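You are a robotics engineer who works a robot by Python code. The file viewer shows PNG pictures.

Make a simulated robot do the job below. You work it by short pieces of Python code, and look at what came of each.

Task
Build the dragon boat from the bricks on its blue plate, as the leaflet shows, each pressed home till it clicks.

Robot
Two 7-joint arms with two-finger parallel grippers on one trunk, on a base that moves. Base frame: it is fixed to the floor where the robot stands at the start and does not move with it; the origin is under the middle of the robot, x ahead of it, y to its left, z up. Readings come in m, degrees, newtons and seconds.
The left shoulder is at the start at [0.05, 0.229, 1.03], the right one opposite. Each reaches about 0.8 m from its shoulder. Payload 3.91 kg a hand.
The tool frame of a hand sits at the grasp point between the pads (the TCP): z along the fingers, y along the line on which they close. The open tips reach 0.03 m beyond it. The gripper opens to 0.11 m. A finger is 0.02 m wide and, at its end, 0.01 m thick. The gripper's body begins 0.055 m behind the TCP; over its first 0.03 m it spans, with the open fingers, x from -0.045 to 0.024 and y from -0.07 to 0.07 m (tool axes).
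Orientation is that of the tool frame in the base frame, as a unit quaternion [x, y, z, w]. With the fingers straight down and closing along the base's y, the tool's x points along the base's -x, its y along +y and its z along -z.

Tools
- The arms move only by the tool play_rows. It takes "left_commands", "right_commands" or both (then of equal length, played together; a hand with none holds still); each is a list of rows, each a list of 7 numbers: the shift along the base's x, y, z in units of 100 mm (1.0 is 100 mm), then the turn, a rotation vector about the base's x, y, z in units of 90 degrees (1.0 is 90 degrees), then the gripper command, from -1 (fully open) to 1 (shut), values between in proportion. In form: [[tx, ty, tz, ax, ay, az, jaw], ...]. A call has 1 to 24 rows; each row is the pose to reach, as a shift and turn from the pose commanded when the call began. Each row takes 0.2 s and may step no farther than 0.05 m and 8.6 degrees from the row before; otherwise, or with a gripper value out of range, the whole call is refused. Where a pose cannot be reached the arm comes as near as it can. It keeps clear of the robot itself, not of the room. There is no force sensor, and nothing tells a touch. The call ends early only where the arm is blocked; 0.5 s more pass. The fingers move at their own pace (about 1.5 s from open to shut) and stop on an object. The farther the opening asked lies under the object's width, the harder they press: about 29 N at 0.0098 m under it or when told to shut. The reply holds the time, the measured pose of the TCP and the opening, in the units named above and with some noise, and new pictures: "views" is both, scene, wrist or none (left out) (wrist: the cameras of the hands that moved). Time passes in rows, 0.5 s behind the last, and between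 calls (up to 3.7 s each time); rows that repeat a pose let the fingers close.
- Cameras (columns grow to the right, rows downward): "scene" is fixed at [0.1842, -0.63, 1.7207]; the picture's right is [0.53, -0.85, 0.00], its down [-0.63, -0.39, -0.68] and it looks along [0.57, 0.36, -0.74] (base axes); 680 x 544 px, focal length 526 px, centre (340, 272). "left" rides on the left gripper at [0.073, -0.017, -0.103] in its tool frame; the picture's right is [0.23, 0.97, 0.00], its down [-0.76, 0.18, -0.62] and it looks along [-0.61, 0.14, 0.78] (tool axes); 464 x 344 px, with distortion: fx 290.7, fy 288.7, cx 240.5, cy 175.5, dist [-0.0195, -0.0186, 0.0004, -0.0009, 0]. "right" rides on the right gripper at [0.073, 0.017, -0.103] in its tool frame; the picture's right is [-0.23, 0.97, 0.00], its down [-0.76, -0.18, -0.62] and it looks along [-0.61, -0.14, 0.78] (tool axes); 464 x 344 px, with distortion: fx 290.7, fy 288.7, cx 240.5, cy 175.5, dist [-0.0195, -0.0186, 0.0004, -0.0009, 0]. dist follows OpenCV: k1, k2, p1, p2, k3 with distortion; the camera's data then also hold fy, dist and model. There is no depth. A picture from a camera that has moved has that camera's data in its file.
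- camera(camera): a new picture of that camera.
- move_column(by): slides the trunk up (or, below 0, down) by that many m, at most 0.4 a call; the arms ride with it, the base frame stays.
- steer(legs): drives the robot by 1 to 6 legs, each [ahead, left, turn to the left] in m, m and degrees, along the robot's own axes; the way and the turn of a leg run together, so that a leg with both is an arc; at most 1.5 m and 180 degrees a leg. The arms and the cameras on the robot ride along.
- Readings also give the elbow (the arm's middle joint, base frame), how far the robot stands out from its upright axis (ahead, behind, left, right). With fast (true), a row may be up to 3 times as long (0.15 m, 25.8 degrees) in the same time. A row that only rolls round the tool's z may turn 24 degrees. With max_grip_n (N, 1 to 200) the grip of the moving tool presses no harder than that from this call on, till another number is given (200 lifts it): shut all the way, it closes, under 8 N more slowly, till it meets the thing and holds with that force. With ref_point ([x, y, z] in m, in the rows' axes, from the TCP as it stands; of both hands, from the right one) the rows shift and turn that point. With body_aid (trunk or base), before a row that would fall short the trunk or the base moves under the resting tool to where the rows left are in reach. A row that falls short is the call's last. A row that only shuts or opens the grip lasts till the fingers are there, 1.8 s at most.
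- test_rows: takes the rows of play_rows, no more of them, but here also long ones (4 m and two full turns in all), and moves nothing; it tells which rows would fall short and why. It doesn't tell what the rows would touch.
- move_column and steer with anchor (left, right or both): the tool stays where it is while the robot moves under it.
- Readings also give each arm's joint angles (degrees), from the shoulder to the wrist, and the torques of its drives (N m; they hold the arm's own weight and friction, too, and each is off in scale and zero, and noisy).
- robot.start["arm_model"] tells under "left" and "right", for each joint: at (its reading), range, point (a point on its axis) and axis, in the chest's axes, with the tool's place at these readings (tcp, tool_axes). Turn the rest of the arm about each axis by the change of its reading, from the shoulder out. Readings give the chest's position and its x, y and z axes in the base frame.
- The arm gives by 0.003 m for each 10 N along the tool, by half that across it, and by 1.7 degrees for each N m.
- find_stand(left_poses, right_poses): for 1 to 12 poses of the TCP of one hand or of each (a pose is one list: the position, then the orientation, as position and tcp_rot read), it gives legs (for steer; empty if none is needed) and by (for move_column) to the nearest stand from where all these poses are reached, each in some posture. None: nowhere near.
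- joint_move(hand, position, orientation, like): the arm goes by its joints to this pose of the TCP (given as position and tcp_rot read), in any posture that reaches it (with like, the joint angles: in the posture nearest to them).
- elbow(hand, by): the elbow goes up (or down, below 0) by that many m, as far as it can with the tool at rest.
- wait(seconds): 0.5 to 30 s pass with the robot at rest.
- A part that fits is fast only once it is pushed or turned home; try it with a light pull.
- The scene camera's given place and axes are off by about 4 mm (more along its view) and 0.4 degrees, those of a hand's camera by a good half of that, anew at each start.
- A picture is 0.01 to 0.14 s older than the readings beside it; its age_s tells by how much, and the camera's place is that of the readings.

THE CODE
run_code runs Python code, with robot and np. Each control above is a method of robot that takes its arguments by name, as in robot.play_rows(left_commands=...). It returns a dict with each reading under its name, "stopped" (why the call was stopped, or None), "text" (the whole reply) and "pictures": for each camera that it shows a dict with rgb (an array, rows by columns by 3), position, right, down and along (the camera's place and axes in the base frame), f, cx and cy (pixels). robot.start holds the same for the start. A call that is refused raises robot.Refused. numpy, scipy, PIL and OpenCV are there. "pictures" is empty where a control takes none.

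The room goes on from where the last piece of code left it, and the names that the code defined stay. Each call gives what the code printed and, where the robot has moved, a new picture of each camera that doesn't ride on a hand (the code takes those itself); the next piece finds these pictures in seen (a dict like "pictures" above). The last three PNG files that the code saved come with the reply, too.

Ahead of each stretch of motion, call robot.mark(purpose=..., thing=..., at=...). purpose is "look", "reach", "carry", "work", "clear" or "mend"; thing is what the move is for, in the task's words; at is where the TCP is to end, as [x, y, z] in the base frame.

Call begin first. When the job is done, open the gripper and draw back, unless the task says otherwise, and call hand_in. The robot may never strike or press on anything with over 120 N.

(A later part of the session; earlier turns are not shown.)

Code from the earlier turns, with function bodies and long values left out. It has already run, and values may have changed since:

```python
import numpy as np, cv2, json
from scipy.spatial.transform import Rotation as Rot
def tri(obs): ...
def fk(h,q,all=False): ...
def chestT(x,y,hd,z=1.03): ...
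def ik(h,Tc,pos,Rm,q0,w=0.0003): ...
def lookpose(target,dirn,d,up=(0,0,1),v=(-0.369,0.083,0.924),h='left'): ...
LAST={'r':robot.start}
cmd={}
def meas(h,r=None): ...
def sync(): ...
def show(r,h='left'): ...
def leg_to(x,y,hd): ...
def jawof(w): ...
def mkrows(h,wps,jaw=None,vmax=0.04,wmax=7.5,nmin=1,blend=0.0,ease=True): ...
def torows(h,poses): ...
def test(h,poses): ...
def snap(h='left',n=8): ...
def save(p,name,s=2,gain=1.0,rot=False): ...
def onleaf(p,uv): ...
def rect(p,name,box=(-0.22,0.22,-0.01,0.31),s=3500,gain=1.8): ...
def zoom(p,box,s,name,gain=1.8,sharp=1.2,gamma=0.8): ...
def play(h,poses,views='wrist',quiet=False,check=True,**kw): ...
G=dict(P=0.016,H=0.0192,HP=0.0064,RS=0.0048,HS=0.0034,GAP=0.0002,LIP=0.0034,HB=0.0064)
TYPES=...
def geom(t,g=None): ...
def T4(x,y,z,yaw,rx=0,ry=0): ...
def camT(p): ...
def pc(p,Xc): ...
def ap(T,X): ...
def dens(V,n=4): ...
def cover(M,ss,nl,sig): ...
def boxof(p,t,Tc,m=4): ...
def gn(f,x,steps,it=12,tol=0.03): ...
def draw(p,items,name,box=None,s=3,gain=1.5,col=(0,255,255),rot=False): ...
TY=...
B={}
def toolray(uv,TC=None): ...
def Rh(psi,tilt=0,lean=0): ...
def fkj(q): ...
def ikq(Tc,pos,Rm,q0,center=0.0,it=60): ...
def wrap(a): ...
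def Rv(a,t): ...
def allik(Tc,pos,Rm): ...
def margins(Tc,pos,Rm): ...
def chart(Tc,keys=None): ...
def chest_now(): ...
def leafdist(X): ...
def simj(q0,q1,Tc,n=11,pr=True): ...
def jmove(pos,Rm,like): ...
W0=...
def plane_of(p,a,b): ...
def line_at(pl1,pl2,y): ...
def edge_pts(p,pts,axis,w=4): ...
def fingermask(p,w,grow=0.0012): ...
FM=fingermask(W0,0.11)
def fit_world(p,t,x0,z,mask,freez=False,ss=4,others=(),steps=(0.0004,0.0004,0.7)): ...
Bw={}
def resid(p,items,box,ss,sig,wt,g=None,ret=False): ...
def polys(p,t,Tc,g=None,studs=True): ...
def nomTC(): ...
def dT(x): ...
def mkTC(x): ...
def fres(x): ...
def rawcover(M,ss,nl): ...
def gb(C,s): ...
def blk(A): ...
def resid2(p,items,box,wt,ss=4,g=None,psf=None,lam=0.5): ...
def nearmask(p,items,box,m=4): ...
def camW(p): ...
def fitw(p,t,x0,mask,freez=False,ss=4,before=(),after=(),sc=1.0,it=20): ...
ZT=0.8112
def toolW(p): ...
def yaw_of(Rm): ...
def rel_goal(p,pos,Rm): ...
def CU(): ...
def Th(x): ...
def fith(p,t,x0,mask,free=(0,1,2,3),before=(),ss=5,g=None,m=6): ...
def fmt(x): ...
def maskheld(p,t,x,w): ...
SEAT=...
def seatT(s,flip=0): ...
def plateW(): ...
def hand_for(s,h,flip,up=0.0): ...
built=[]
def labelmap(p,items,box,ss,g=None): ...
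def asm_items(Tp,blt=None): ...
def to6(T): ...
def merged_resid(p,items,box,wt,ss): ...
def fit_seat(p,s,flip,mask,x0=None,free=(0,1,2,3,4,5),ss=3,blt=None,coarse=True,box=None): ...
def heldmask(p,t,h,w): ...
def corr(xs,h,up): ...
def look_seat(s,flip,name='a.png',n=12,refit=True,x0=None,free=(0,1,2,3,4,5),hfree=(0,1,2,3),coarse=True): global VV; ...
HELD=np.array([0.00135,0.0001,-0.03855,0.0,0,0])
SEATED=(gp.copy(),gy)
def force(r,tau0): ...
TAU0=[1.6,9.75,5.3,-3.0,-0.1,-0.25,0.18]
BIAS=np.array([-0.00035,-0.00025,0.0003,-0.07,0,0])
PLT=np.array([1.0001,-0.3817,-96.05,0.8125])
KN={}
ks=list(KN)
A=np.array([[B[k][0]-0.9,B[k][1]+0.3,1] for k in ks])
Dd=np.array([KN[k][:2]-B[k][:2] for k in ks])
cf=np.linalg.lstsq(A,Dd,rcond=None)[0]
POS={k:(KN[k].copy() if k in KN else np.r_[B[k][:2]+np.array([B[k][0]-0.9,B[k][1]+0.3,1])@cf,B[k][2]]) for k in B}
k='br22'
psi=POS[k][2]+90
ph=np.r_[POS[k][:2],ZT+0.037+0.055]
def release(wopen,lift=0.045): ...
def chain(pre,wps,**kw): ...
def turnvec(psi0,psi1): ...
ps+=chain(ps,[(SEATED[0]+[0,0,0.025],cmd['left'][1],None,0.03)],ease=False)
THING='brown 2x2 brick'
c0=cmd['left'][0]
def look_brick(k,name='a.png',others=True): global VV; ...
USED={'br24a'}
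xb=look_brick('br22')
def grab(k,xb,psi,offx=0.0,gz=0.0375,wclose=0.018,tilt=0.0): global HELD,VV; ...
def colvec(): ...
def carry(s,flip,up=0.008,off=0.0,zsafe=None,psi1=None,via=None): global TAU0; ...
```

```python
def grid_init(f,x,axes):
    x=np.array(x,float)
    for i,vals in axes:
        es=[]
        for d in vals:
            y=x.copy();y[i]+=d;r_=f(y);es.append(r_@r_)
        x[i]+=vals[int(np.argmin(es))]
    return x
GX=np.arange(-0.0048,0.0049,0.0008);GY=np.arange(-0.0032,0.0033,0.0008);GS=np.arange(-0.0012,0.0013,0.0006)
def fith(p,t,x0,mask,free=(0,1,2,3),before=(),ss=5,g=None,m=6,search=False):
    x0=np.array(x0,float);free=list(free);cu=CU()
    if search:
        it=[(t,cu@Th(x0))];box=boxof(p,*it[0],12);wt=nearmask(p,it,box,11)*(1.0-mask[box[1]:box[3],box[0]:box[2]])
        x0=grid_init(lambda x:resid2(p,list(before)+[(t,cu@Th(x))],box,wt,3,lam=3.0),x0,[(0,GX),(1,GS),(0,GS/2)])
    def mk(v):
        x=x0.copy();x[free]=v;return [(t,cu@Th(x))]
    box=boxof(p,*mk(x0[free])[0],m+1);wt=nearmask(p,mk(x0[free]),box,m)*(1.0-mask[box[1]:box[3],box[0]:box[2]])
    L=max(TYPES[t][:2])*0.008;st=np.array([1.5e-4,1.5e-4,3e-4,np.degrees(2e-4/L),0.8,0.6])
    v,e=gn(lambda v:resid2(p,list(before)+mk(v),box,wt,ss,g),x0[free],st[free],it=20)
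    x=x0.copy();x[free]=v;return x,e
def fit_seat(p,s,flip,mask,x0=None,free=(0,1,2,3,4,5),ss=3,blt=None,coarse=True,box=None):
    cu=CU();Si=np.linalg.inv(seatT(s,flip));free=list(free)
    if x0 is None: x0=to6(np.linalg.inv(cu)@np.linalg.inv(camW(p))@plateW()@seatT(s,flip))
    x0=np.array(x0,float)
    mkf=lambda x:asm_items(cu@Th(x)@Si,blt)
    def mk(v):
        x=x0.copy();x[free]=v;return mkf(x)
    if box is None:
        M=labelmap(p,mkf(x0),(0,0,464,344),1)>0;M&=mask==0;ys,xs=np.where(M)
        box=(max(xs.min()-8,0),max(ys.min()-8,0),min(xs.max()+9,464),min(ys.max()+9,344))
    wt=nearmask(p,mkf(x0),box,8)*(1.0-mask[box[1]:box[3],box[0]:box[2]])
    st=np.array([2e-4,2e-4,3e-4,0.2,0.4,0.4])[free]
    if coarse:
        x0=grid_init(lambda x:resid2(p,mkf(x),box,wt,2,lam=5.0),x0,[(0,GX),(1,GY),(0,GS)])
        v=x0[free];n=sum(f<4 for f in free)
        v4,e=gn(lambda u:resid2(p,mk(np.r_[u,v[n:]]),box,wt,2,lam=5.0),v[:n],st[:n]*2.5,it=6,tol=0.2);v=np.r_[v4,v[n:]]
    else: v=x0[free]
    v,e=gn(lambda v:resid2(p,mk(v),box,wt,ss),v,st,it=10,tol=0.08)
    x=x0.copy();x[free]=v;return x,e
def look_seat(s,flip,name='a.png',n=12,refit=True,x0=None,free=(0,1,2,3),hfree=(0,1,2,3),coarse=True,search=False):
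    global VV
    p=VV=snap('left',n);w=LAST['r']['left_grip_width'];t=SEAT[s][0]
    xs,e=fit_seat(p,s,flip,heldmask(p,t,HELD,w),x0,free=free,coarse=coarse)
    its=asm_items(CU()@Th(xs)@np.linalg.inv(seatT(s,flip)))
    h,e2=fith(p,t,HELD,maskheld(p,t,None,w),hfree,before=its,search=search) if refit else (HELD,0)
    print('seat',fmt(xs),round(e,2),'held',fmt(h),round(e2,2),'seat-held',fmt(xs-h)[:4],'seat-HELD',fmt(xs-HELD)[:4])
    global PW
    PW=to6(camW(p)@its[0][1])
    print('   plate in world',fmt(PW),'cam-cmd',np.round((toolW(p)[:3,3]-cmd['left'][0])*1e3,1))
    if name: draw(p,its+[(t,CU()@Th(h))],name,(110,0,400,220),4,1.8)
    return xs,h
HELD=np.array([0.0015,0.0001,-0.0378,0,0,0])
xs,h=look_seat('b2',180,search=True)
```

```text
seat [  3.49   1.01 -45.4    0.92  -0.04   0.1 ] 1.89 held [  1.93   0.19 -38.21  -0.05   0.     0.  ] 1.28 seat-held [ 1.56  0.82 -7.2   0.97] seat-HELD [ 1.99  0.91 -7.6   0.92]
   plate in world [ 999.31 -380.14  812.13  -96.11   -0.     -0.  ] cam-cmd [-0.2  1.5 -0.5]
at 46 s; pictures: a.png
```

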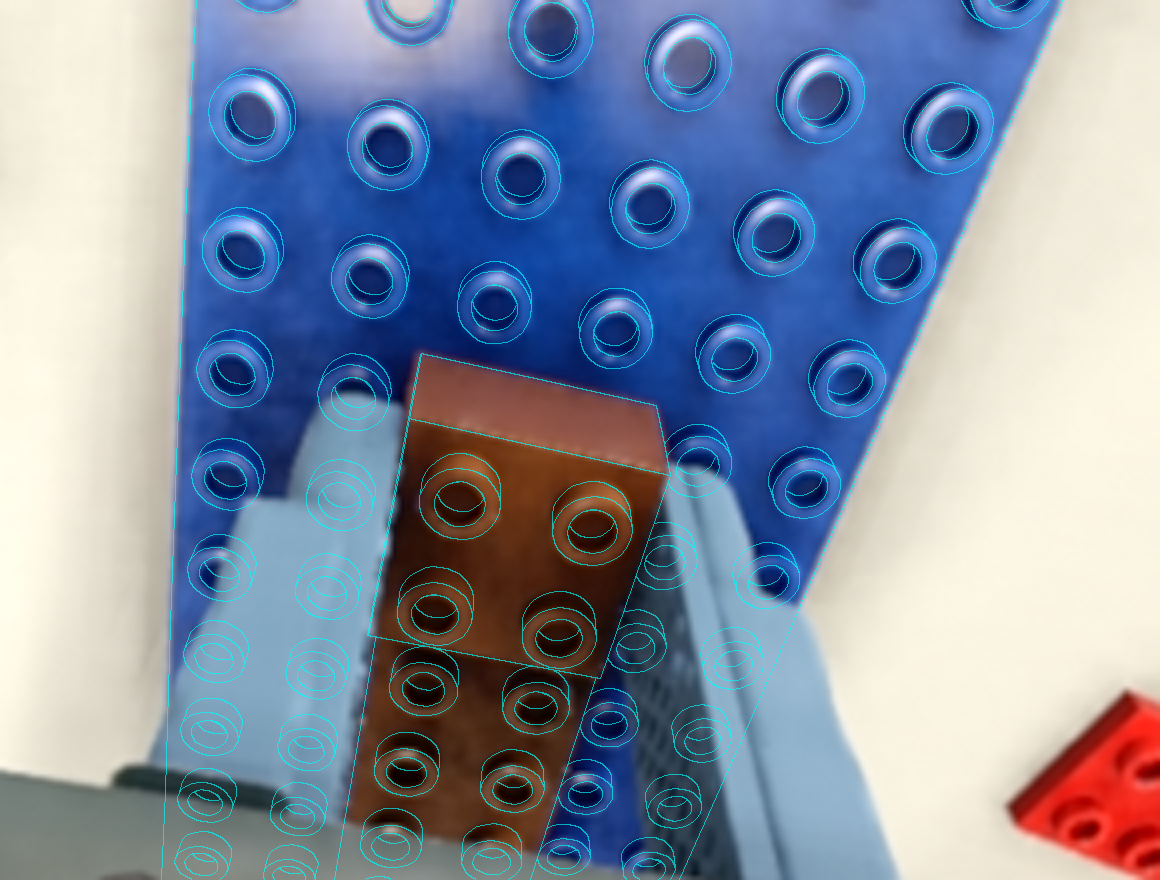

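```python
def predict(xs,dp,dyaw,psi):
    x=np.array(xs,float).copy();v=x[:3]-Rot.from_euler('z',-psi,degrees=True).apply(dp)
    x[:3]=Rot.from_euler('z',-dyaw,degrees=True).apply(v);x[3]-=dyaw;return x
def align(s,flip,xs,up=0.0052,off=0.0):
    gp,gy=corr(xs-BIAS,HELD,up);gp=gp+off*colvec();psi=yaw_of(cmd['left'][1]);x0=predict(xs,gp-cmd['left'][0],wrap(gy-psi),psi)
    r=play('left',mkrows('left',[(gp,Rh(gy,TILT))],nmin=2),quiet=True)
    global TAU0
    TAU0=(np.array(TAU0)+r['left_joint torques'])/2
    return look_seat(s,flip,x0=x0)
TILT=0.0
def press(s,flip,xs,depth=0.012):
    global SEATED
    gp,gy=corr(xs-BIAS,HELD,0.0);SEATED=(gp.copy(),gy);j=cmd['left'][2];R_=Rh(gy,TILT)
    robot.mark(purpose='work',thing=THING,at=gp.tolist())
    zs=[0.0048,0.002]+list(np.linspace(-0.002,-depth,int(np.ceil((depth-0.002)/0.004))+1))
    r=play('left',[(gp+[0,0,dz],R_,j) for dz in zs],quiet=True)
    print('pressed: F',force(r,TAU0),'meas-cmd',np.round((meas('left')[0]-cmd['left'][0])*1e3,1))
    return look_seat(s,flip,'b.png',x0=np.r_[(HELD+BIAS)[:4],xs[4:]]+[0,0,-0.0005,0,0,0])
def pull(s,flip,xs,up=0.003):
    gp,gy=SEATED;j=cmd['left'][2];R_=cmd['left'][1];z0=cmd['left'][0][2]-gp[2]
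    r=play('left',[(gp+[0,0,dz],R_,j) for dz in ((z0+up)/2,up)],quiet=True)
    print('pulled: F',force(r,TAU0),'meas-cmd',np.round((meas('left')[0]-cmd['left'][0])*1e3,1))
    return look_seat(s,flip,'c.png',x0=xs)
def seat_it(s,flip,xs,h,depth=0.012,sethand=True):
    global HELD,PLT
    if sethand: HELD=h.copy()
    xs,h=align(s,flip,xs);d=xs-BIAS-HELD
    if np.hypot(d[0],d[1])>0.0013 or abs(d[3])>1.0 or np.abs((h-HELD)[:2]).max()>0.0008: print('NOT ALIGNED');return xs,h,False
    PLT=np.array([PW[0],PW[1],PW[3],PLT[3]])
    xs,h=press(s,flip,xs,depth);d=xs-h
    if d[2]<-0.0009 or np.hypot(d[0],d[1])>0.0013: print('NOT HOME');return xs,h,False
    z0=PW[2];xs,h=pull(s,flip,xs);d2=xs-h
    ok=abs(d2[2]-d[2])<0.0008;print('HOLDS' if ok else 'CAME LOOSE','plate rose mm',round((PW[2]-z0)*1e3,1))
    PLT=np.array([PW[0],PW[1],PW[3],PLT[3]])
    return xs,h,ok
xs,h,ok=seat_it('b2',180,xs,h)
```

```text
seat [  1.78   0.74 -43.03   0.19  -0.04   0.1 ] 1.8 held [  1.93   0.19 -38.21  -0.05   0.     0.  ] 1.25 seat-held [-0.14  0.55 -4.82  0.24] seat-HELD [-0.14  0.55 -4.82  0.24]
   plate in world [ 999.59 -380.52  812.13  -95.99    0.02    0.03] cam-cmd [ 0.8  0.8 -0.5]
pressed: F [-0.9  8.2 30.4] meas-cmd [ 0.6  0.9 16.8]
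seat [  2.05   1.57 -38.72  -0.19  -0.04   0.1 ] 2.67 held [  1.99   0.13 -38.14  -0.23   0.     0.  ] 1.34 seat-held [ 0.06  1.45 -0.57  0.04] seat-HELD [ 0.13  1.38 -0.51 -0.15]
   plate in world [ 998.84 -380.24  815.71  -95.93    0.26    0.06] cam-cmd [ 1.4  0.5 15.8]
NOT HOME
at 48 s; pictures: scene, a.png, b.png
```

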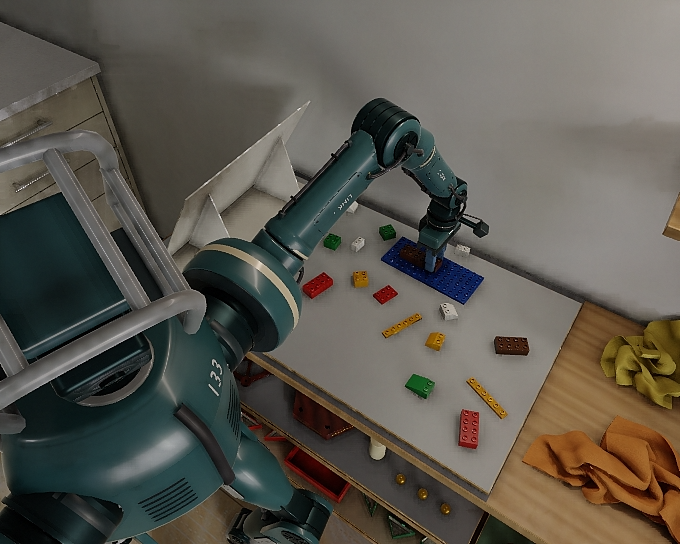

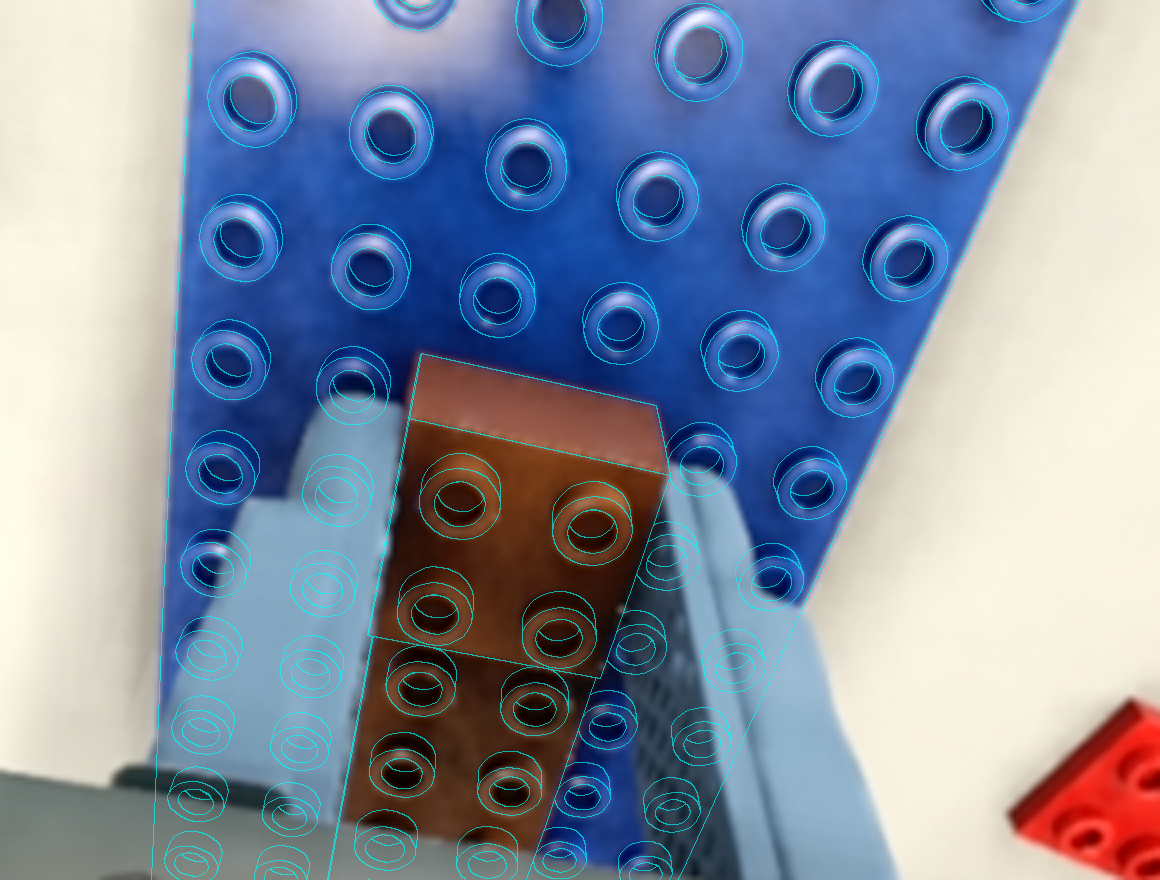

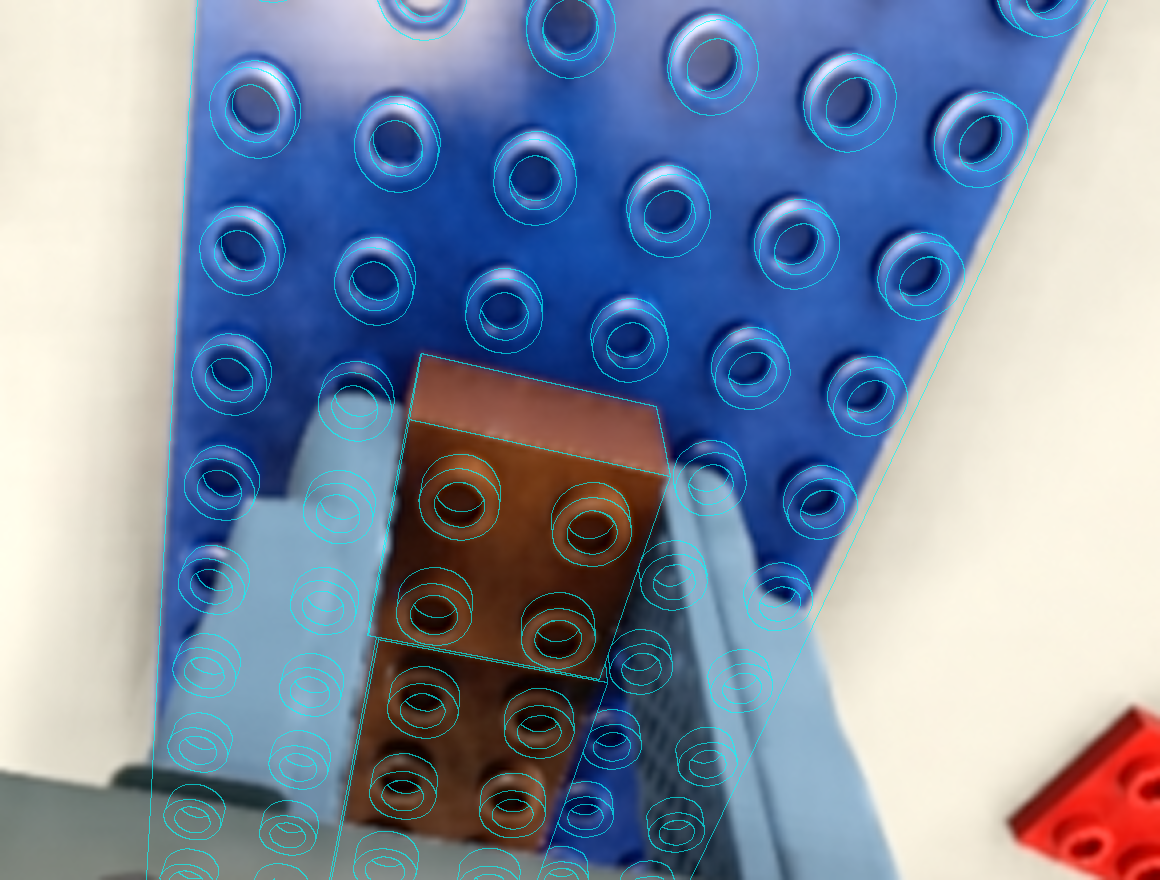

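```python
xs,h=look_seat('b2',180,'b.png',x0=[0.0018,0.0005,-0.0422,0,0,0],free=(0,1,2,3,4,5),hfree=(0,1,2,3,4,5))
show(LAST['r'])
```

```text
seat [  1.85   1.09 -41.72  -0.41  -0.74   0.07] 1.73 held [  1.93   0.19 -38.21  -0.05   0.     0.  ] 1.34 seat-held [-0.08  0.89 -3.52 -0.36] seat-HELD [-0.08  0.89 -3.52 -0.36]
   plate in world [ 999.37 -380.49  812.7   -96.15    0.96    0.09] cam-cmd [ 1.4  0.5 15.8]
t 47.7 stopped None | [0.9992, -0.3821, 0.8604] [-0.671, 0.742, -0.001, 0.002] w 0.0306 q [-30.5, 129.0, -55.1, 84.7, 2.9, 38.3, -81.1] elb [0.804, -0.3287, 1.273] base [0.3168, -0.2192, -86.0] chest [0.3134, -0.2133, 1.1181]
at 48 s; pictures: b.png
```

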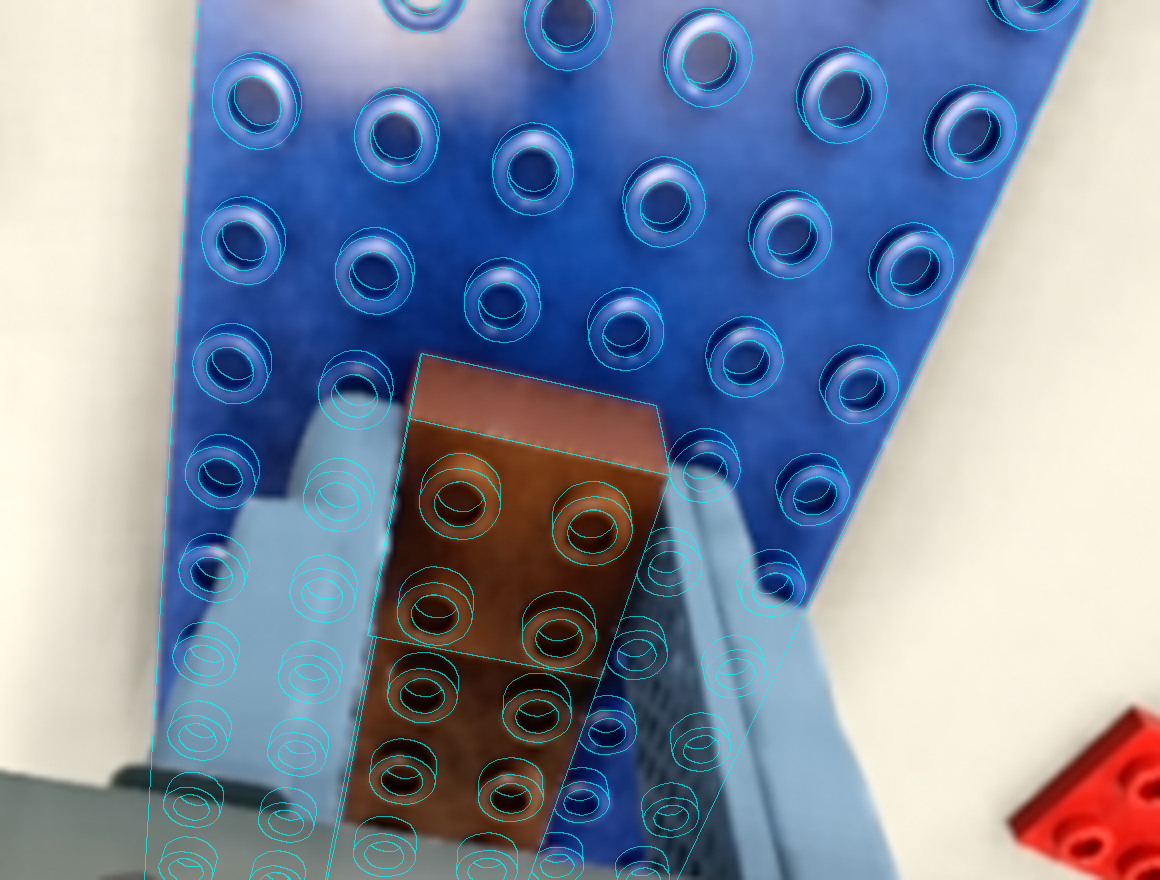

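```python
def uvec(dx,dy,dz=0.0): return Rot.from_euler('z',yaw_of(cmd['left'][1]),degrees=True).apply([dx,dy,dz])
gp,gy=SEATED;j=cmd['left'][2];R_=Rh(gy)
g2=gp+uvec(0.0002,0.0011)
robot.mark(purpose='mend',thing=THING,at=g2.tolist())
r=play('left',[(gp+[0,0,-0.003],R_,j),(gp+[0,0,0.004],R_,j),(g2+[0,0,0.004],R_,j),(g2+[0,0,0.002],R_,j)])
print(force(r,TAU0))
xs,h=look_seat('b2',180,'b.png',x0=[0.0018,0.0005,-0.0417,0,-0.4,0.1])
```

```text
t 48.8 stopped None | [0.9986, -0.3825, 0.8583] [-0.671, 0.742, 0.0, 0.001] w 0.0305 q [-29.6, 129.7, -55.7, 86.1, 2.7, 37.6, -80.9] elb [0.8019, -0.3327, 1.2757] base [0.3169, -0.2192, -86.0] chest [0.3157, -0.2148, 1.1179]
   meas-cmd mm [1.1 0.2 0.7] deg [ 0.08 -0.08  0.04]
[0.5 1.  2.9]
seat [  1.79   0.14 -41.1   -0.17  -0.4    0.1 ] 1.72 held [  1.98   0.14 -38.06  -0.19   0.     0.  ] 1.32 seat-held [-0.18  0.01 -3.04  0.02] seat-HELD [-0.13 -0.05 -2.9  -0.12]
   plate in world [ 998.92 -380.2   811.61  -95.97    0.46    0.01] cam-cmd [1.3 0.6 0.1]
at 49 s; pictures: scene, b.png
```

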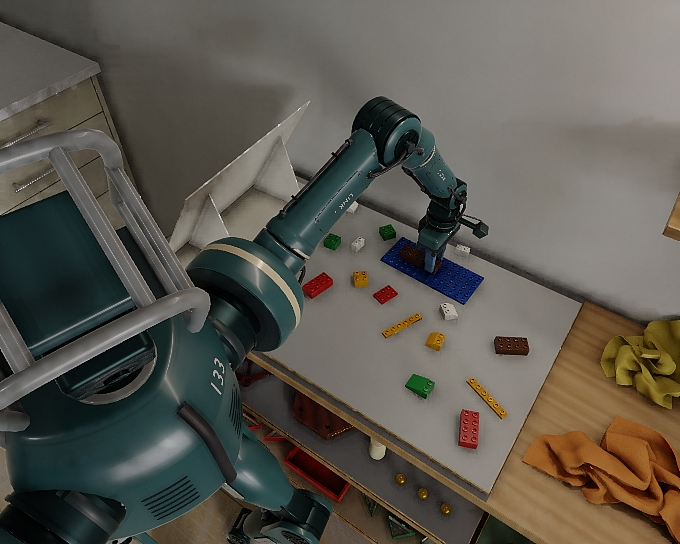

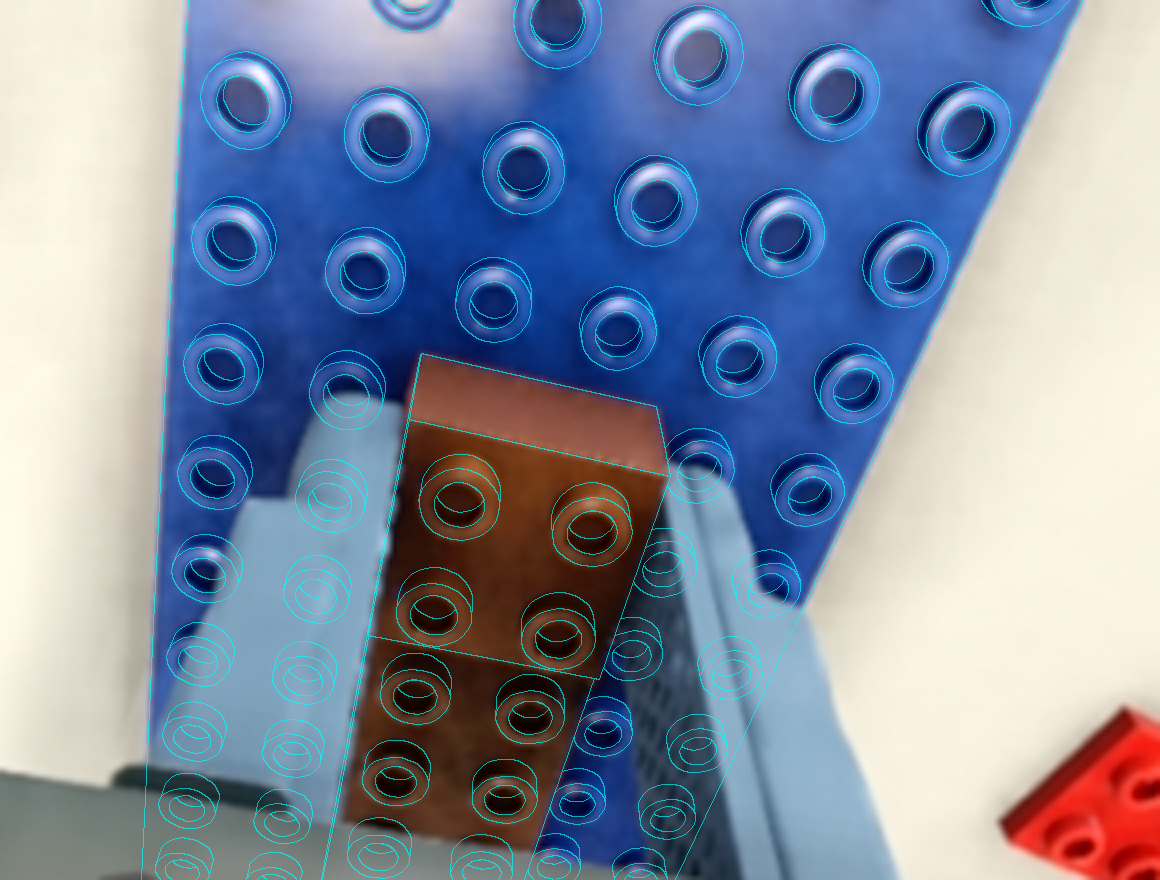

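```python
def look_two(s,flip,xs,name):
    """after a press: try both heights, keep the better fit"""
    p=snap('left',8);w=LAST['r']['left_grip_width'];m=heldmask(p,SEAT[s][0],HELD,w);best=None
    for dz in (0.0,-0.0018,-0.0035):
        x0=np.r_[(HELD+BIAS)[:4],xs[4:]]+[0,0,dz,0,0,0]
        if best is None:
            Si=np.linalg.inv(seatT(s,flip));M=labelmap(p,asm_items(CU()@Th(x0)@Si),(0,0,464,344),1)>0;M&=m==0;ys,xx=np.where(M)
            box=(max(xx.min()-8,0),max(ys.min()-8,0),min(xx.max()+9,464),min(ys.max()+9,344))
        x,e=fit_seat(p,s,flip,m,x0,free=(0,1,2,3),ss=2,coarse=False,box=box)
        if best is None or e<best[1]: best=(x,e)
    return look_seat(s,flip,name,x0=best[0],coarse=False)
def press(s,flip,xs,depth=0.012):
    """from the light touch"""
    global SEATED
    d=xs-BIAS-HELD;gp=cmd['left'][0]+uvec(0.7*d[0],0.7*d[1]);gp[2]=ZSEAT;gy=yaw_of(cmd['left'][1]);SEATED=(gp.copy(),gy);j=cmd['left'][2];R_=cmd['left'][1]
    robot.mark(purpose='work',thing=THING,at=gp.tolist())
    zs=list(np.linspace(-0.001,-depth,int(np.ceil((depth-0.001)/0.004))+1))
    r=play('left',[(gp+[0,0,dz],R_,j) for dz in zs],quiet=True)
    print('pressed: F',force(r,TAU0),'meas-cmd',np.round((meas('left')[0]-cmd['left'][0])*1e3,1))
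    return look_two(s,flip,xs,'b.png')
def pull(s,flip,xs,up=0.003):
    gp,gy=SEATED;j=cmd['left'][2];R_=cmd['left'][1];z0=cmd['left'][0][2]-gp[2]
    r=play('left',[(gp+[0,0,dz],R_,j) for dz in ((z0+up)/2,up)],quiet=True)
    print('pulled: F',force(r,TAU0),'meas-cmd',np.round((meas('left')[0]-cmd['left'][0])*1e3,1))
    return look_two(s,flip,xs,'c.png')
def finish(s,flip,xs,depth=0.012):
    global PLT
    xs,h=press(s,flip,xs,depth);d=xs-h
    if d[2]<-0.0009 or np.hypot(d[0],d[1])>0.0013: print('NOT HOME');return xs,h,False
    z0=PW[2];xs,h=pull(s,flip,xs);d2=xs-h
    ok=abs(d2[2]-d[2])<0.0008;print('HOLDS' if ok else 'CAME LOOSE','plate rose mm',round((PW[2]-z0)*1e3,1))
    PLT=np.array([PW[0],PW[1],PW[3],PLT[3]])
    return xs,h,ok
ZSEAT=SEATED[0][2]
xs,h,ok=finish('b2',180,xs,0.011)
```

```text
pressed: F [-1.3  1.4 20. ] meas-cmd [ 0.4  0.3 11.5]
seat [  1.77   0.02 -37.52  -0.12  -0.4    0.1 ] 1.8 held [  2.12   0.16 -37.99  -0.27   0.     0.  ] 1.37 seat-held [-0.35 -0.14  0.46  0.15] seat-HELD [-0.15 -0.18  0.68 -0.08]
   plate in world [ 996.94 -380.57  811.95  -95.75    0.72   -0.04] cam-cmd [-0.9  0.2  9.9]
pulled: F [-0.2  1.1 -0.5] meas-cmd [-0.7  0.   0. ]
seat [  1.77   0.   -37.52  -0.11  -0.4    0.1 ] 1.74 held [  1.99   0.16 -37.86  -0.12   0.     0.  ] 1.28 seat-held [-0.22 -0.16  0.34  0.02] seat-HELD [-0.16 -0.19  0.69 -0.06]
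   plate in world [ 997.58 -379.49  815.25  -95.78    0.35   -0.05] cam-cmd [ 0.   1.3 -0.8]
HOLDS plate rose mm 3.3
at 51 s; pictures: scene, b.png, c.png
```

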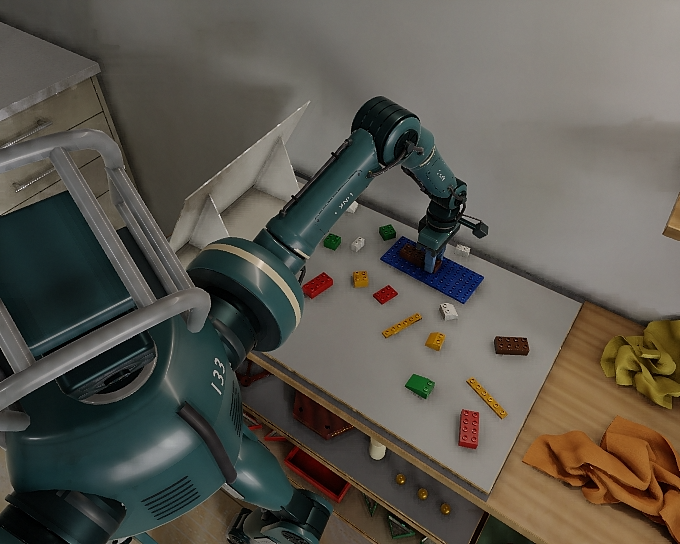

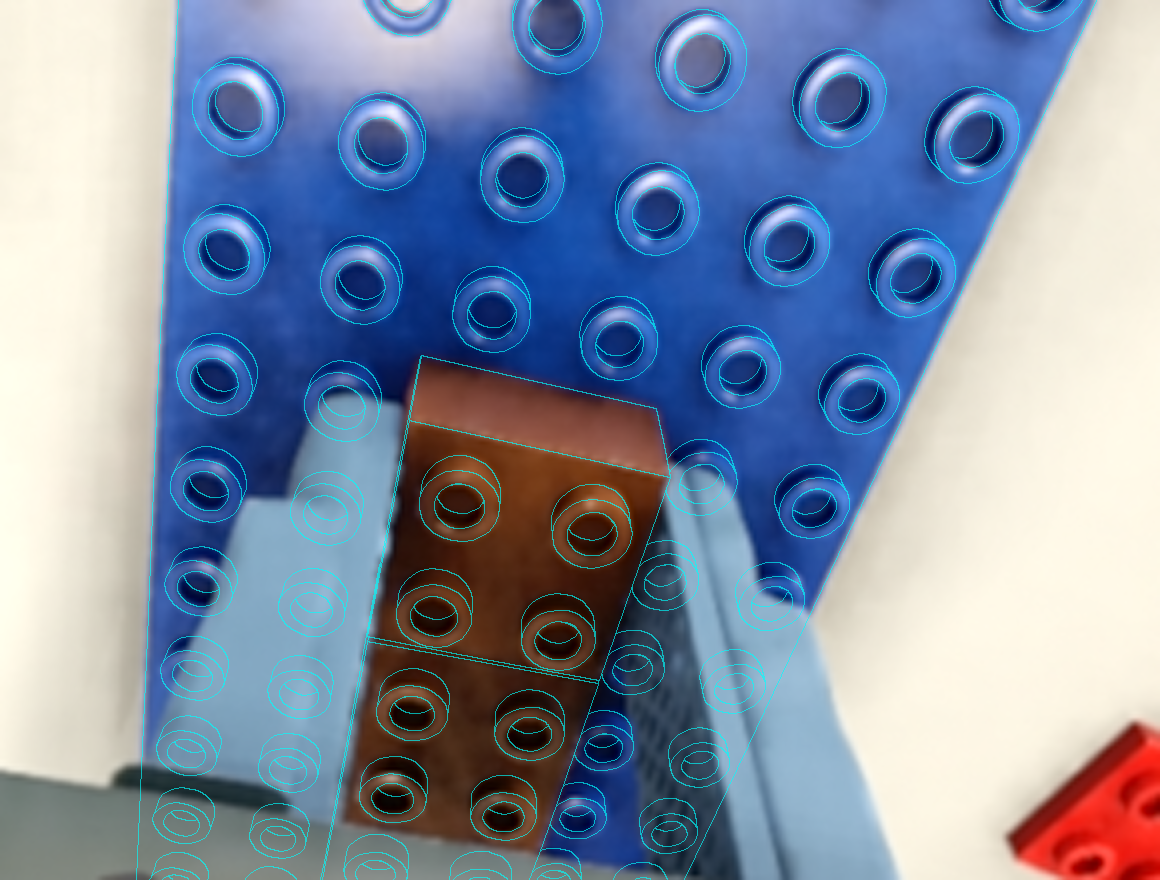

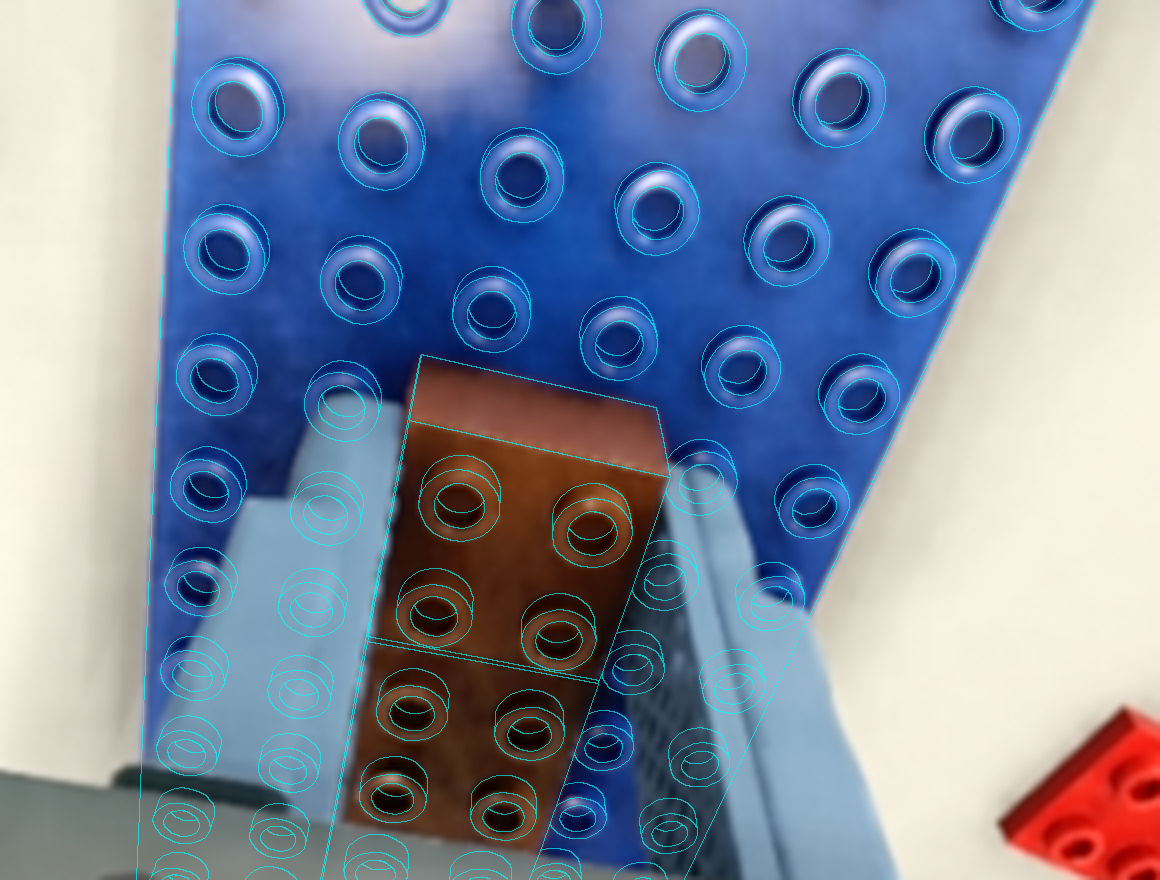

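```python
def look_brick(k,name='a.png'):
    global VV
    p=VV=snap('left',12);m=fingermask(p,LAST['r']['left_grip_width']);Ci=np.linalg.inv(camW(p));its=[];t=TY[k]
    for o in POS:
        T=Ci@T4(*POS[o][:2],ZT,POS[o][2])
        if o!=k and o not in USED and T[2,3]>0.05 and abs(T[0,3]/T[2,3])<0.9 and abs(T[1,3]/T[2,3])<0.7: its.append((TY[o],T))
    mk=lambda x:[(t,Ci@T4(x[0],x[1],ZT,x[2]))];x=POS[k].copy()
    box=boxof(p,*mk(x)[0],12);wt=nearmask(p,mk(x),box,11)*(1.0-m[box[1]:box[3],box[0]:box[2]])
    x=grid_init(lambda x:resid2(p,mk(x),box,wt,3,lam=8.0),x,[(1,GX),(0,GX),(2,np.arange(-4,4.1,1)),(1,GY/2),(0,GY/2)])
    x,e=fitw(p,t,np.r_[x,ZT],m,sc=2);x,e=fitw(p,t,x,m,ss=5)
    print(k,fmt(np.r_[x[:2],x[3],x[2],0,0])[:4],round(e,2),'was',POS[k],'cam-cmd',np.round((toolW(p)[:3,3]-cmd['left'][0])*1e3,1))
    if name: draw(p,its+mk(x),name,(0,0,464,250),3,1.6)
    return x
def top_now(): return max([SEAT[b][3]+G[TYPES[SEAT[b][0]][2]] for b in built]+[0.02])+PLT[3]+G['HB']+0.004
def let_go(s,wopen=0.05,lift=0.022):
    gp,gy=SEATED;R_=cmd['left'][1];j=cmd['left'][2]
    robot.mark(purpose='clear',thing=THING,at=(gp+[0,0,lift]).tolist())
    ps=[(gp+[0,0,-0.0007],R_,j),(gp+[0,0,-0.0007],R_,jawof(wopen)),(gp+[0,0,lift*0.4],R_,jawof(wopen)),(gp+[0,0,lift],R_,jawof(wopen))]
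    play('left',ps,views=None,quiet=True);built.append(s)
def to_brick_rows(k,psi,wopen,hov=0.055,gz=0.0375,offx=0.0,tilt=0.0,turn=None):
    c0=cmd['left'][0];p0=yaw_of(cmd['left'][1]);d=wrap(psi-p0) if turn is None else turn
    ph=np.r_[POS[k][:2]+offx*np.array([np.cos(np.radians(psi)),np.sin(np.radians(psi))]),ZT+gz+hov];zs=max(top_now()+0.045,ph[2],c0[2]+0.01)
    wps=[(np.r_[c0[:2],zs],cmd['left'][1]),(np.r_[c0[:2]*0.4+ph[:2]*0.6,zs],Rh(p0+0.6*d),turnvec(0,0.6*d)),(ph,Rh(p0+d),turnvec(0,0.4*d))]
    return mkrows('left',wps,blend=0.8,jaw=jawof(wopen)),ph-[0,0,hov]
def to_brick(k,psi,wopen,thing,**kw):
    global THING
    ps,end=to_brick_rows(k,psi,wopen,**kw)
    t=test('left',ps+chain(ps,[(end,ps[-1][1])]))
    if 'every row' not in t: raise RuntimeError(t)
    THING=thing;robot.mark(purpose='reach',thing=THING,at=end.tolist())
    play('left',ps);return look_brick(k)
def grab(k,xb,psi,offx=0.0,gz=0.0375,wclose=0.018):
    global HELD,VV
    pos=np.r_[xb[:2]+offx*np.array([np.cos(np.radians(psi)),np.sin(np.radians(psi))]),ZT+gz]
    gp,gy=rel_goal(VV,pos,Rh(psi));R_=Rh(gy)
    ps=mkrows('left',[(gp+[0,0,0.025],R_),(gp,R_,None,0.02)],blend=0.5)+[(gp,R_,jawof(wclose))]
    r=play('left',ps);USED.add(k)
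    p=VV=snap('left',16);t=TY[k];w=r['left_grip_width']
    dy=wrap(xb[2]-psi);dy=180*round(dy/180) if t[0]=='s' else 0
    m=maskheld(p,t,None,w)
    h,e=fith(p,t,[-offx+0.001,0.0001,-gz-0.0005,dy,0,0],m,search=True)
    print('held',fmt(h),round(e,2),'world z',round((camW(p)@CU()@Th(h))[2,3]*1e3,1));HELD=h
    draw(p,[(t,CU()@Th(h))],'b.png',(150,30,340,215),5,1.8)
    return h
def touch(s,flip,xs,up=0.0022):
    global ZSEAT
    gp,gy=corr(xs-BIAS,HELD,0.0);ZSEAT=gp[2];psi=yaw_of(cmd['left'][1]);j=cmd['left'][2];R_=Rh(gy,TILT);z0=cmd['left'][0][2]-gp[2]
    r=play('left',[(gp+[0,0,dz],R_,j) for dz in (max(0.0058,z0*0.75),0.0052,up)],quiet=True)
    print('touch: F',force(r,TAU0))
    return look_seat(s,flip,x0=np.r_[(HELD+BIAS)[:4],xs[4:]]+[0,0,-0.0035,0,0,0])
def nudge(s,flip,xs,gain=1.15,up=0.0022):
    d=xs-BIAS-HELD;gp=cmd['left'][0]+uvec(gain*d[0],gain*d[1]);gp[2]=ZSEAT;R_=Rh(yaw_of(cmd['left'][1])+(d[3] if abs(d[3])>0.4 else 0),TILT);j=cmd['left'][2]
    r=play('left',[(gp+[0,0,dz],R_,j) for dz in (0.0038,up)],quiet=True)
    print('nudge: F',force(r,TAU0))
    return look_seat(s,flip,x0=np.r_[(HELD+BIAS)[:4],xs[4:]]+[0,0,-0.0035,0,0,0])
def seat_it(s,flip,xs,h,depth=0.012,sethand=True,tol=0.00055):
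    global HELD
    if sethand: HELD=h.copy()
    xs,h=touch(s,flip,xs)
    for i in range(3):
        d=xs-BIAS-HELD
        if np.abs((h-HELD)[:3]).max()>0.0012 or np.hypot(d[0],d[1])>0.003: print('CHECK');return xs,h,False
        if np.hypot(d[0],d[1])<tol: break
        if i==2: print('NOT ALIGNED');return xs,h,False
        xs,h=nudge(s,flip,xs)
    return finish(s,flip,xs,depth)
BIAS=np.array([-0.00028,-0.0002,0.0003,0,0,0])
let_go('b2',0.052)
xb=to_brick('br24b',POS['br24b'][2],0.052,'brown 2x4 brick')
```

```text
t 54.5 stopped None | [0.8834, -0.614, 0.9029] [0.859, -0.512, 0.0, 0.002] w 0.0525 q [-44.8, 145.3, -20.2, 79.3, -10.3, 47.1, -7.6] elb [0.7422, -0.4256, 1.2824] base [0.3169, -0.2192, -86.0] chest [0.316, -0.215, 1.1186]
   meas-cmd mm [ 0.1 -1.1 -0.8] deg [-0.2   0.12 -0.09]
br24b [ 884.35 -610.83  811.2   118.18] 2.67 was [  0.8833  -0.6129 118.5   ] cam-cmd [ 1.4  0.1 -1.7]
at 54 s; pictures: scene, a.png
```

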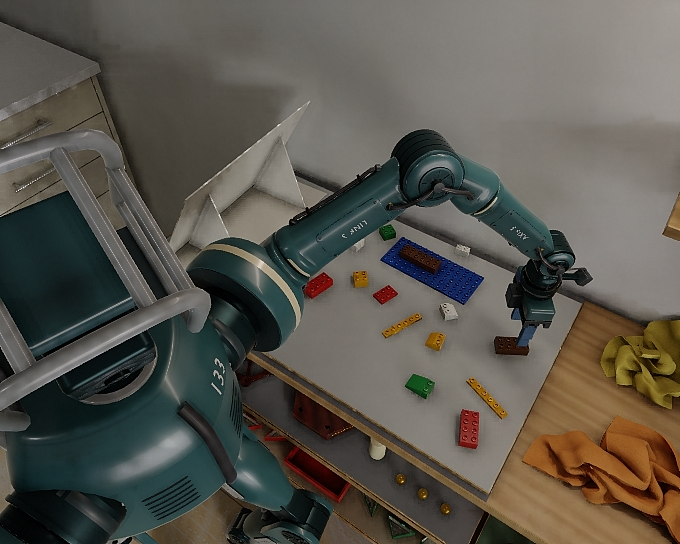

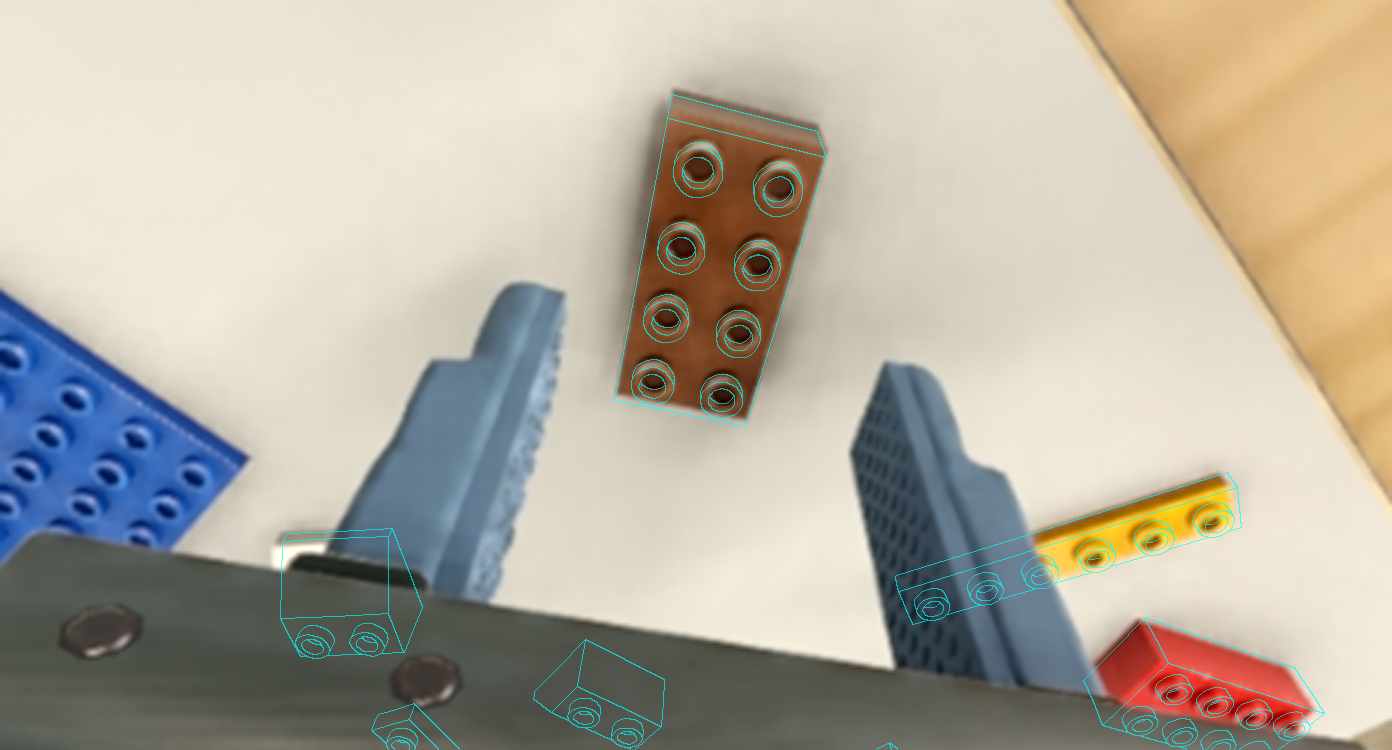

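```python
p=VV;Ci=np.linalg.inv(camW(p));m=fingermask(p,0.0525);t='24'
mk=lambda x:[(t,Ci@T4(x[0],x[1],ZT,x[2]))]
box=boxof(p,*mk(xb)[0],8);wt=nearmask(p,mk(xb),box,7)*(1.0-m[box[1]:box[3],box[0]:box[2]])
u=np.array([np.cos(np.radians(xb[2])),np.sin(np.radians(xb[2])),0,0])
for lam,ss in ((0.5,5),(8,3),(100,3)):
    print(lam,[round(float(np.sqrt(np.mean(resid2(p,mk(xb+u*d),box,wt,ss,lam=lam)**2))),2) for d in np.arange(-0.003,0.0021,0.00025)])
```

```text
0.5 [3.59, 3.51, 3.21, 2.8, 2.21, 1.75, 1.67, 2.07, 2.51, 2.79, 2.87, 2.77, 2.67, 2.74, 2.91, 3.16, 3.35, 3.46, 3.55, 3.57, 3.6]
8 [4.69, 4.52, 4.21, 3.7, 3.25, 2.82, 2.8, 3.1, 3.5, 3.8, 3.97, 4.05, 4.09, 4.14, 4.32, 4.57, 4.73, 4.9, 5.0, 5.05, 5.1]
100 [6.84, 6.61, 6.29, 5.8, 5.49, 5.25, 5.26, 5.52, 5.81, 6.04, 6.32, 6.57, 6.82, 6.95, 7.26, 7.58, 7.82, 8.01, 8.12, 8.27, 8.42]
at 54 s; pictures: none, as the robot has not moved
```

```python
LC=100.0
def look_brick(k,name='a.png'):
    global VV
    p=VV=snap('left',12);m=fingermask(p,LAST['r']['left_grip_width']);Ci=np.linalg.inv(camW(p));its=[];t=TY[k]
    for o in POS:
        T=Ci@T4(*POS[o][:2],ZT,POS[o][2])
        if o!=k and o not in USED and T[2,3]>0.05 and abs(T[0,3]/T[2,3])<0.9 and abs(T[1,3]/T[2,3])<0.7: its.append((TY[o],T))
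    mk=lambda x:[(t,Ci@T4(x[0],x[1],ZT,x[2]))];x=POS[k].copy()
    box=boxof(p,*mk(x)[0],12);wt=nearmask(p,mk(x),box,11)*(1.0-m[box[1]:box[3],box[0]:box[2]])
    f=lambda x:resid2(p,mk(x),box,wt,3,lam=LC)
    x=grid_init(f,x,[(1,GX),(0,GX),(2,np.arange(-4,4.1,1)),(1,GY/2),(0,GY/2)])
    x,e=gn(f,x,[5e-4,5e-4,1.0])
    x,e=fitw(p,t,np.r_[x,ZT],m,ss=5)
    print(k,fmt(np.r_[x[:2],x[3],x[2],0,0])[:4],round(e,2),'was',POS[k],'cam-cmd',np.round((toolW(p)[:3,3]-cmd['left'][0])*1e3,1))
    if name: draw(p,its+mk(x),name,(0,0,464,250),3,1.6)
    return x
def fith(p,t,x0,mask,free=(0,1,2,3),before=(),ss=5,g=None,m=6,search=False):
    x0=np.array(x0,float);free=list(free);cu=CU()
    if search:
        it=[(t,cu@Th(x0))];box=boxof(p,*it[0],12);wt=nearmask(p,it,box,11)*(1.0-mask[box[1]:box[3],box[0]:box[2]])
        x0=grid_init(lambda x:resid2(p,list(before)+[(t,cu@Th(x))],box,wt,3,lam=LC),x0,[(0,GX),(1,GS/2),(0,GS/2)])
    def mk(v):
        x=x0.copy();x[free]=v;return [(t,cu@Th(x))]
    box=boxof(p,*mk(x0[free])[0],m+1);wt=nearmask(p,mk(x0[free]),box,m)*(1.0-mask[box[1]:box[3],box[0]:box[2]])
    L=max(TYPES[t][:2])*0.008;st=np.array([1.5e-4,1.5e-4,3e-4,np.degrees(2e-4/L),0.8,0.6])
    v,e=gn(lambda v:resid2(p,list(before)+mk(v),box,wt,ss,g),x0[free],st[free],it=20)
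    x=x0.copy();x[free]=v;return x,e
def fit_seat(p,s,flip,mask,x0=None,free=(0,1,2,3,4,5),ss=3,blt=None,coarse=True,box=None):
    cu=CU();Si=np.linalg.inv(seatT(s,flip));free=list(free);big=x0 is None
    if x0 is None: x0=to6(np.linalg.inv(cu)@np.linalg.inv(camW(p))@plateW()@seatT(s,flip))
    x0=np.array(x0,float)
    mkf=lambda x:asm_items(cu@Th(x)@Si,blt)
    def mk(v):
        x=x0.copy();x[free]=v;return mkf(x)
    if box is None:
        M=labelmap(p,mkf(x0),(0,0,464,344),1)>0;M&=mask==0;ys,xs=np.where(M)
        box=(max(xs.min()-8,0),max(ys.min()-8,0),min(xs.max()+9,464),min(ys.max()+9,344))
    wt=nearmask(p,mkf(x0),box,8)*(1.0-mask[box[1]:box[3],box[0]:box[2]])
    st=np.array([2e-4,2e-4,3e-4,0.2,0.4,0.4])[free]
    if coarse:
        x0=grid_init(lambda x:resid2(p,mkf(x),box,wt,2,lam=LC),x0,[(0,GX),(1,GY),(0,GS)] if big else [(0,GY/2*1.5),(1,GY/2*1.5)])
        v=x0[free];n=sum(f<4 for f in free)
        v4,e=gn(lambda u:resid2(p,mk(np.r_[u,v[n:]]),box,wt,2,lam=LC),v[:n],st[:n]*2.5,it=6,tol=0.2);v=np.r_[v4,v[n:]]
    else: v=x0[free]
    v,e=gn(lambda v:resid2(p,mk(v),box,wt,ss),v,st,it=10,tol=0.08)
    x=x0.copy();x[free]=v;return x,e
xb=look_brick('br24b',None)
grab('br24b',xb,xb[2])
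xs,h=carry('b3',180,off=0.004)
```

```text
br24b [ 885.19 -612.17  811.2   118.22] 1.56 was [  0.8833  -0.6129 118.5   ] cam-cmd [ 1.4  0.1 -1.7]
t 56.2 stopped None | [0.8835, -0.6117, 0.85] [0.859, -0.512, 0.0, 0.002] w 0.0305 q [-51.1, 138.1, -11.3, 77.9, -22.0, 43.1, -0.3] elb [0.7714, -0.4222, 1.2463] base [0.3169, -0.2192, -86.0] chest [0.316, -0.215, 1.1188]
   meas-cmd mm [-0.3  0.6 -0.4] deg [-0.2   0.12  0.08]
held [ -0.77   0.18 -38.78   0.22   0.     0.  ] 1.88 world z 810.3
t 58.5 stopped None | [0.9924, -0.4305, 0.8659] [-0.671, 0.741, 0.001, -0.001] w 0.0305 q [-6.5, 116.6, -45.9, 82.8, -45.2, 49.2, -44.8] elb [0.835, -0.2565, 1.2395] base [0.3169, -0.2192, -86.0] chest [0.316, -0.215, 1.1181]
   meas-cmd mm [-0.2 -0.   1.6] deg [0.01 0.16 0.33]
seat [  1.99  -0.12 -47.15  -0.01  -0.15   0.14] 1.98 held [ -1.     0.04 -38.05  -0.03   0.     0.  ] 1.65 seat-held [ 2.99 -0.16 -9.09  0.02] seat-HELD [ 2.76 -0.3  -8.36 -0.23]
   plate in world [ 999.69 -380.23  813.47  -95.77    0.      0.  ] cam-cmd [2.1 0.4 1.3]
at 58 s; pictures: scene, b.png, a.png
```

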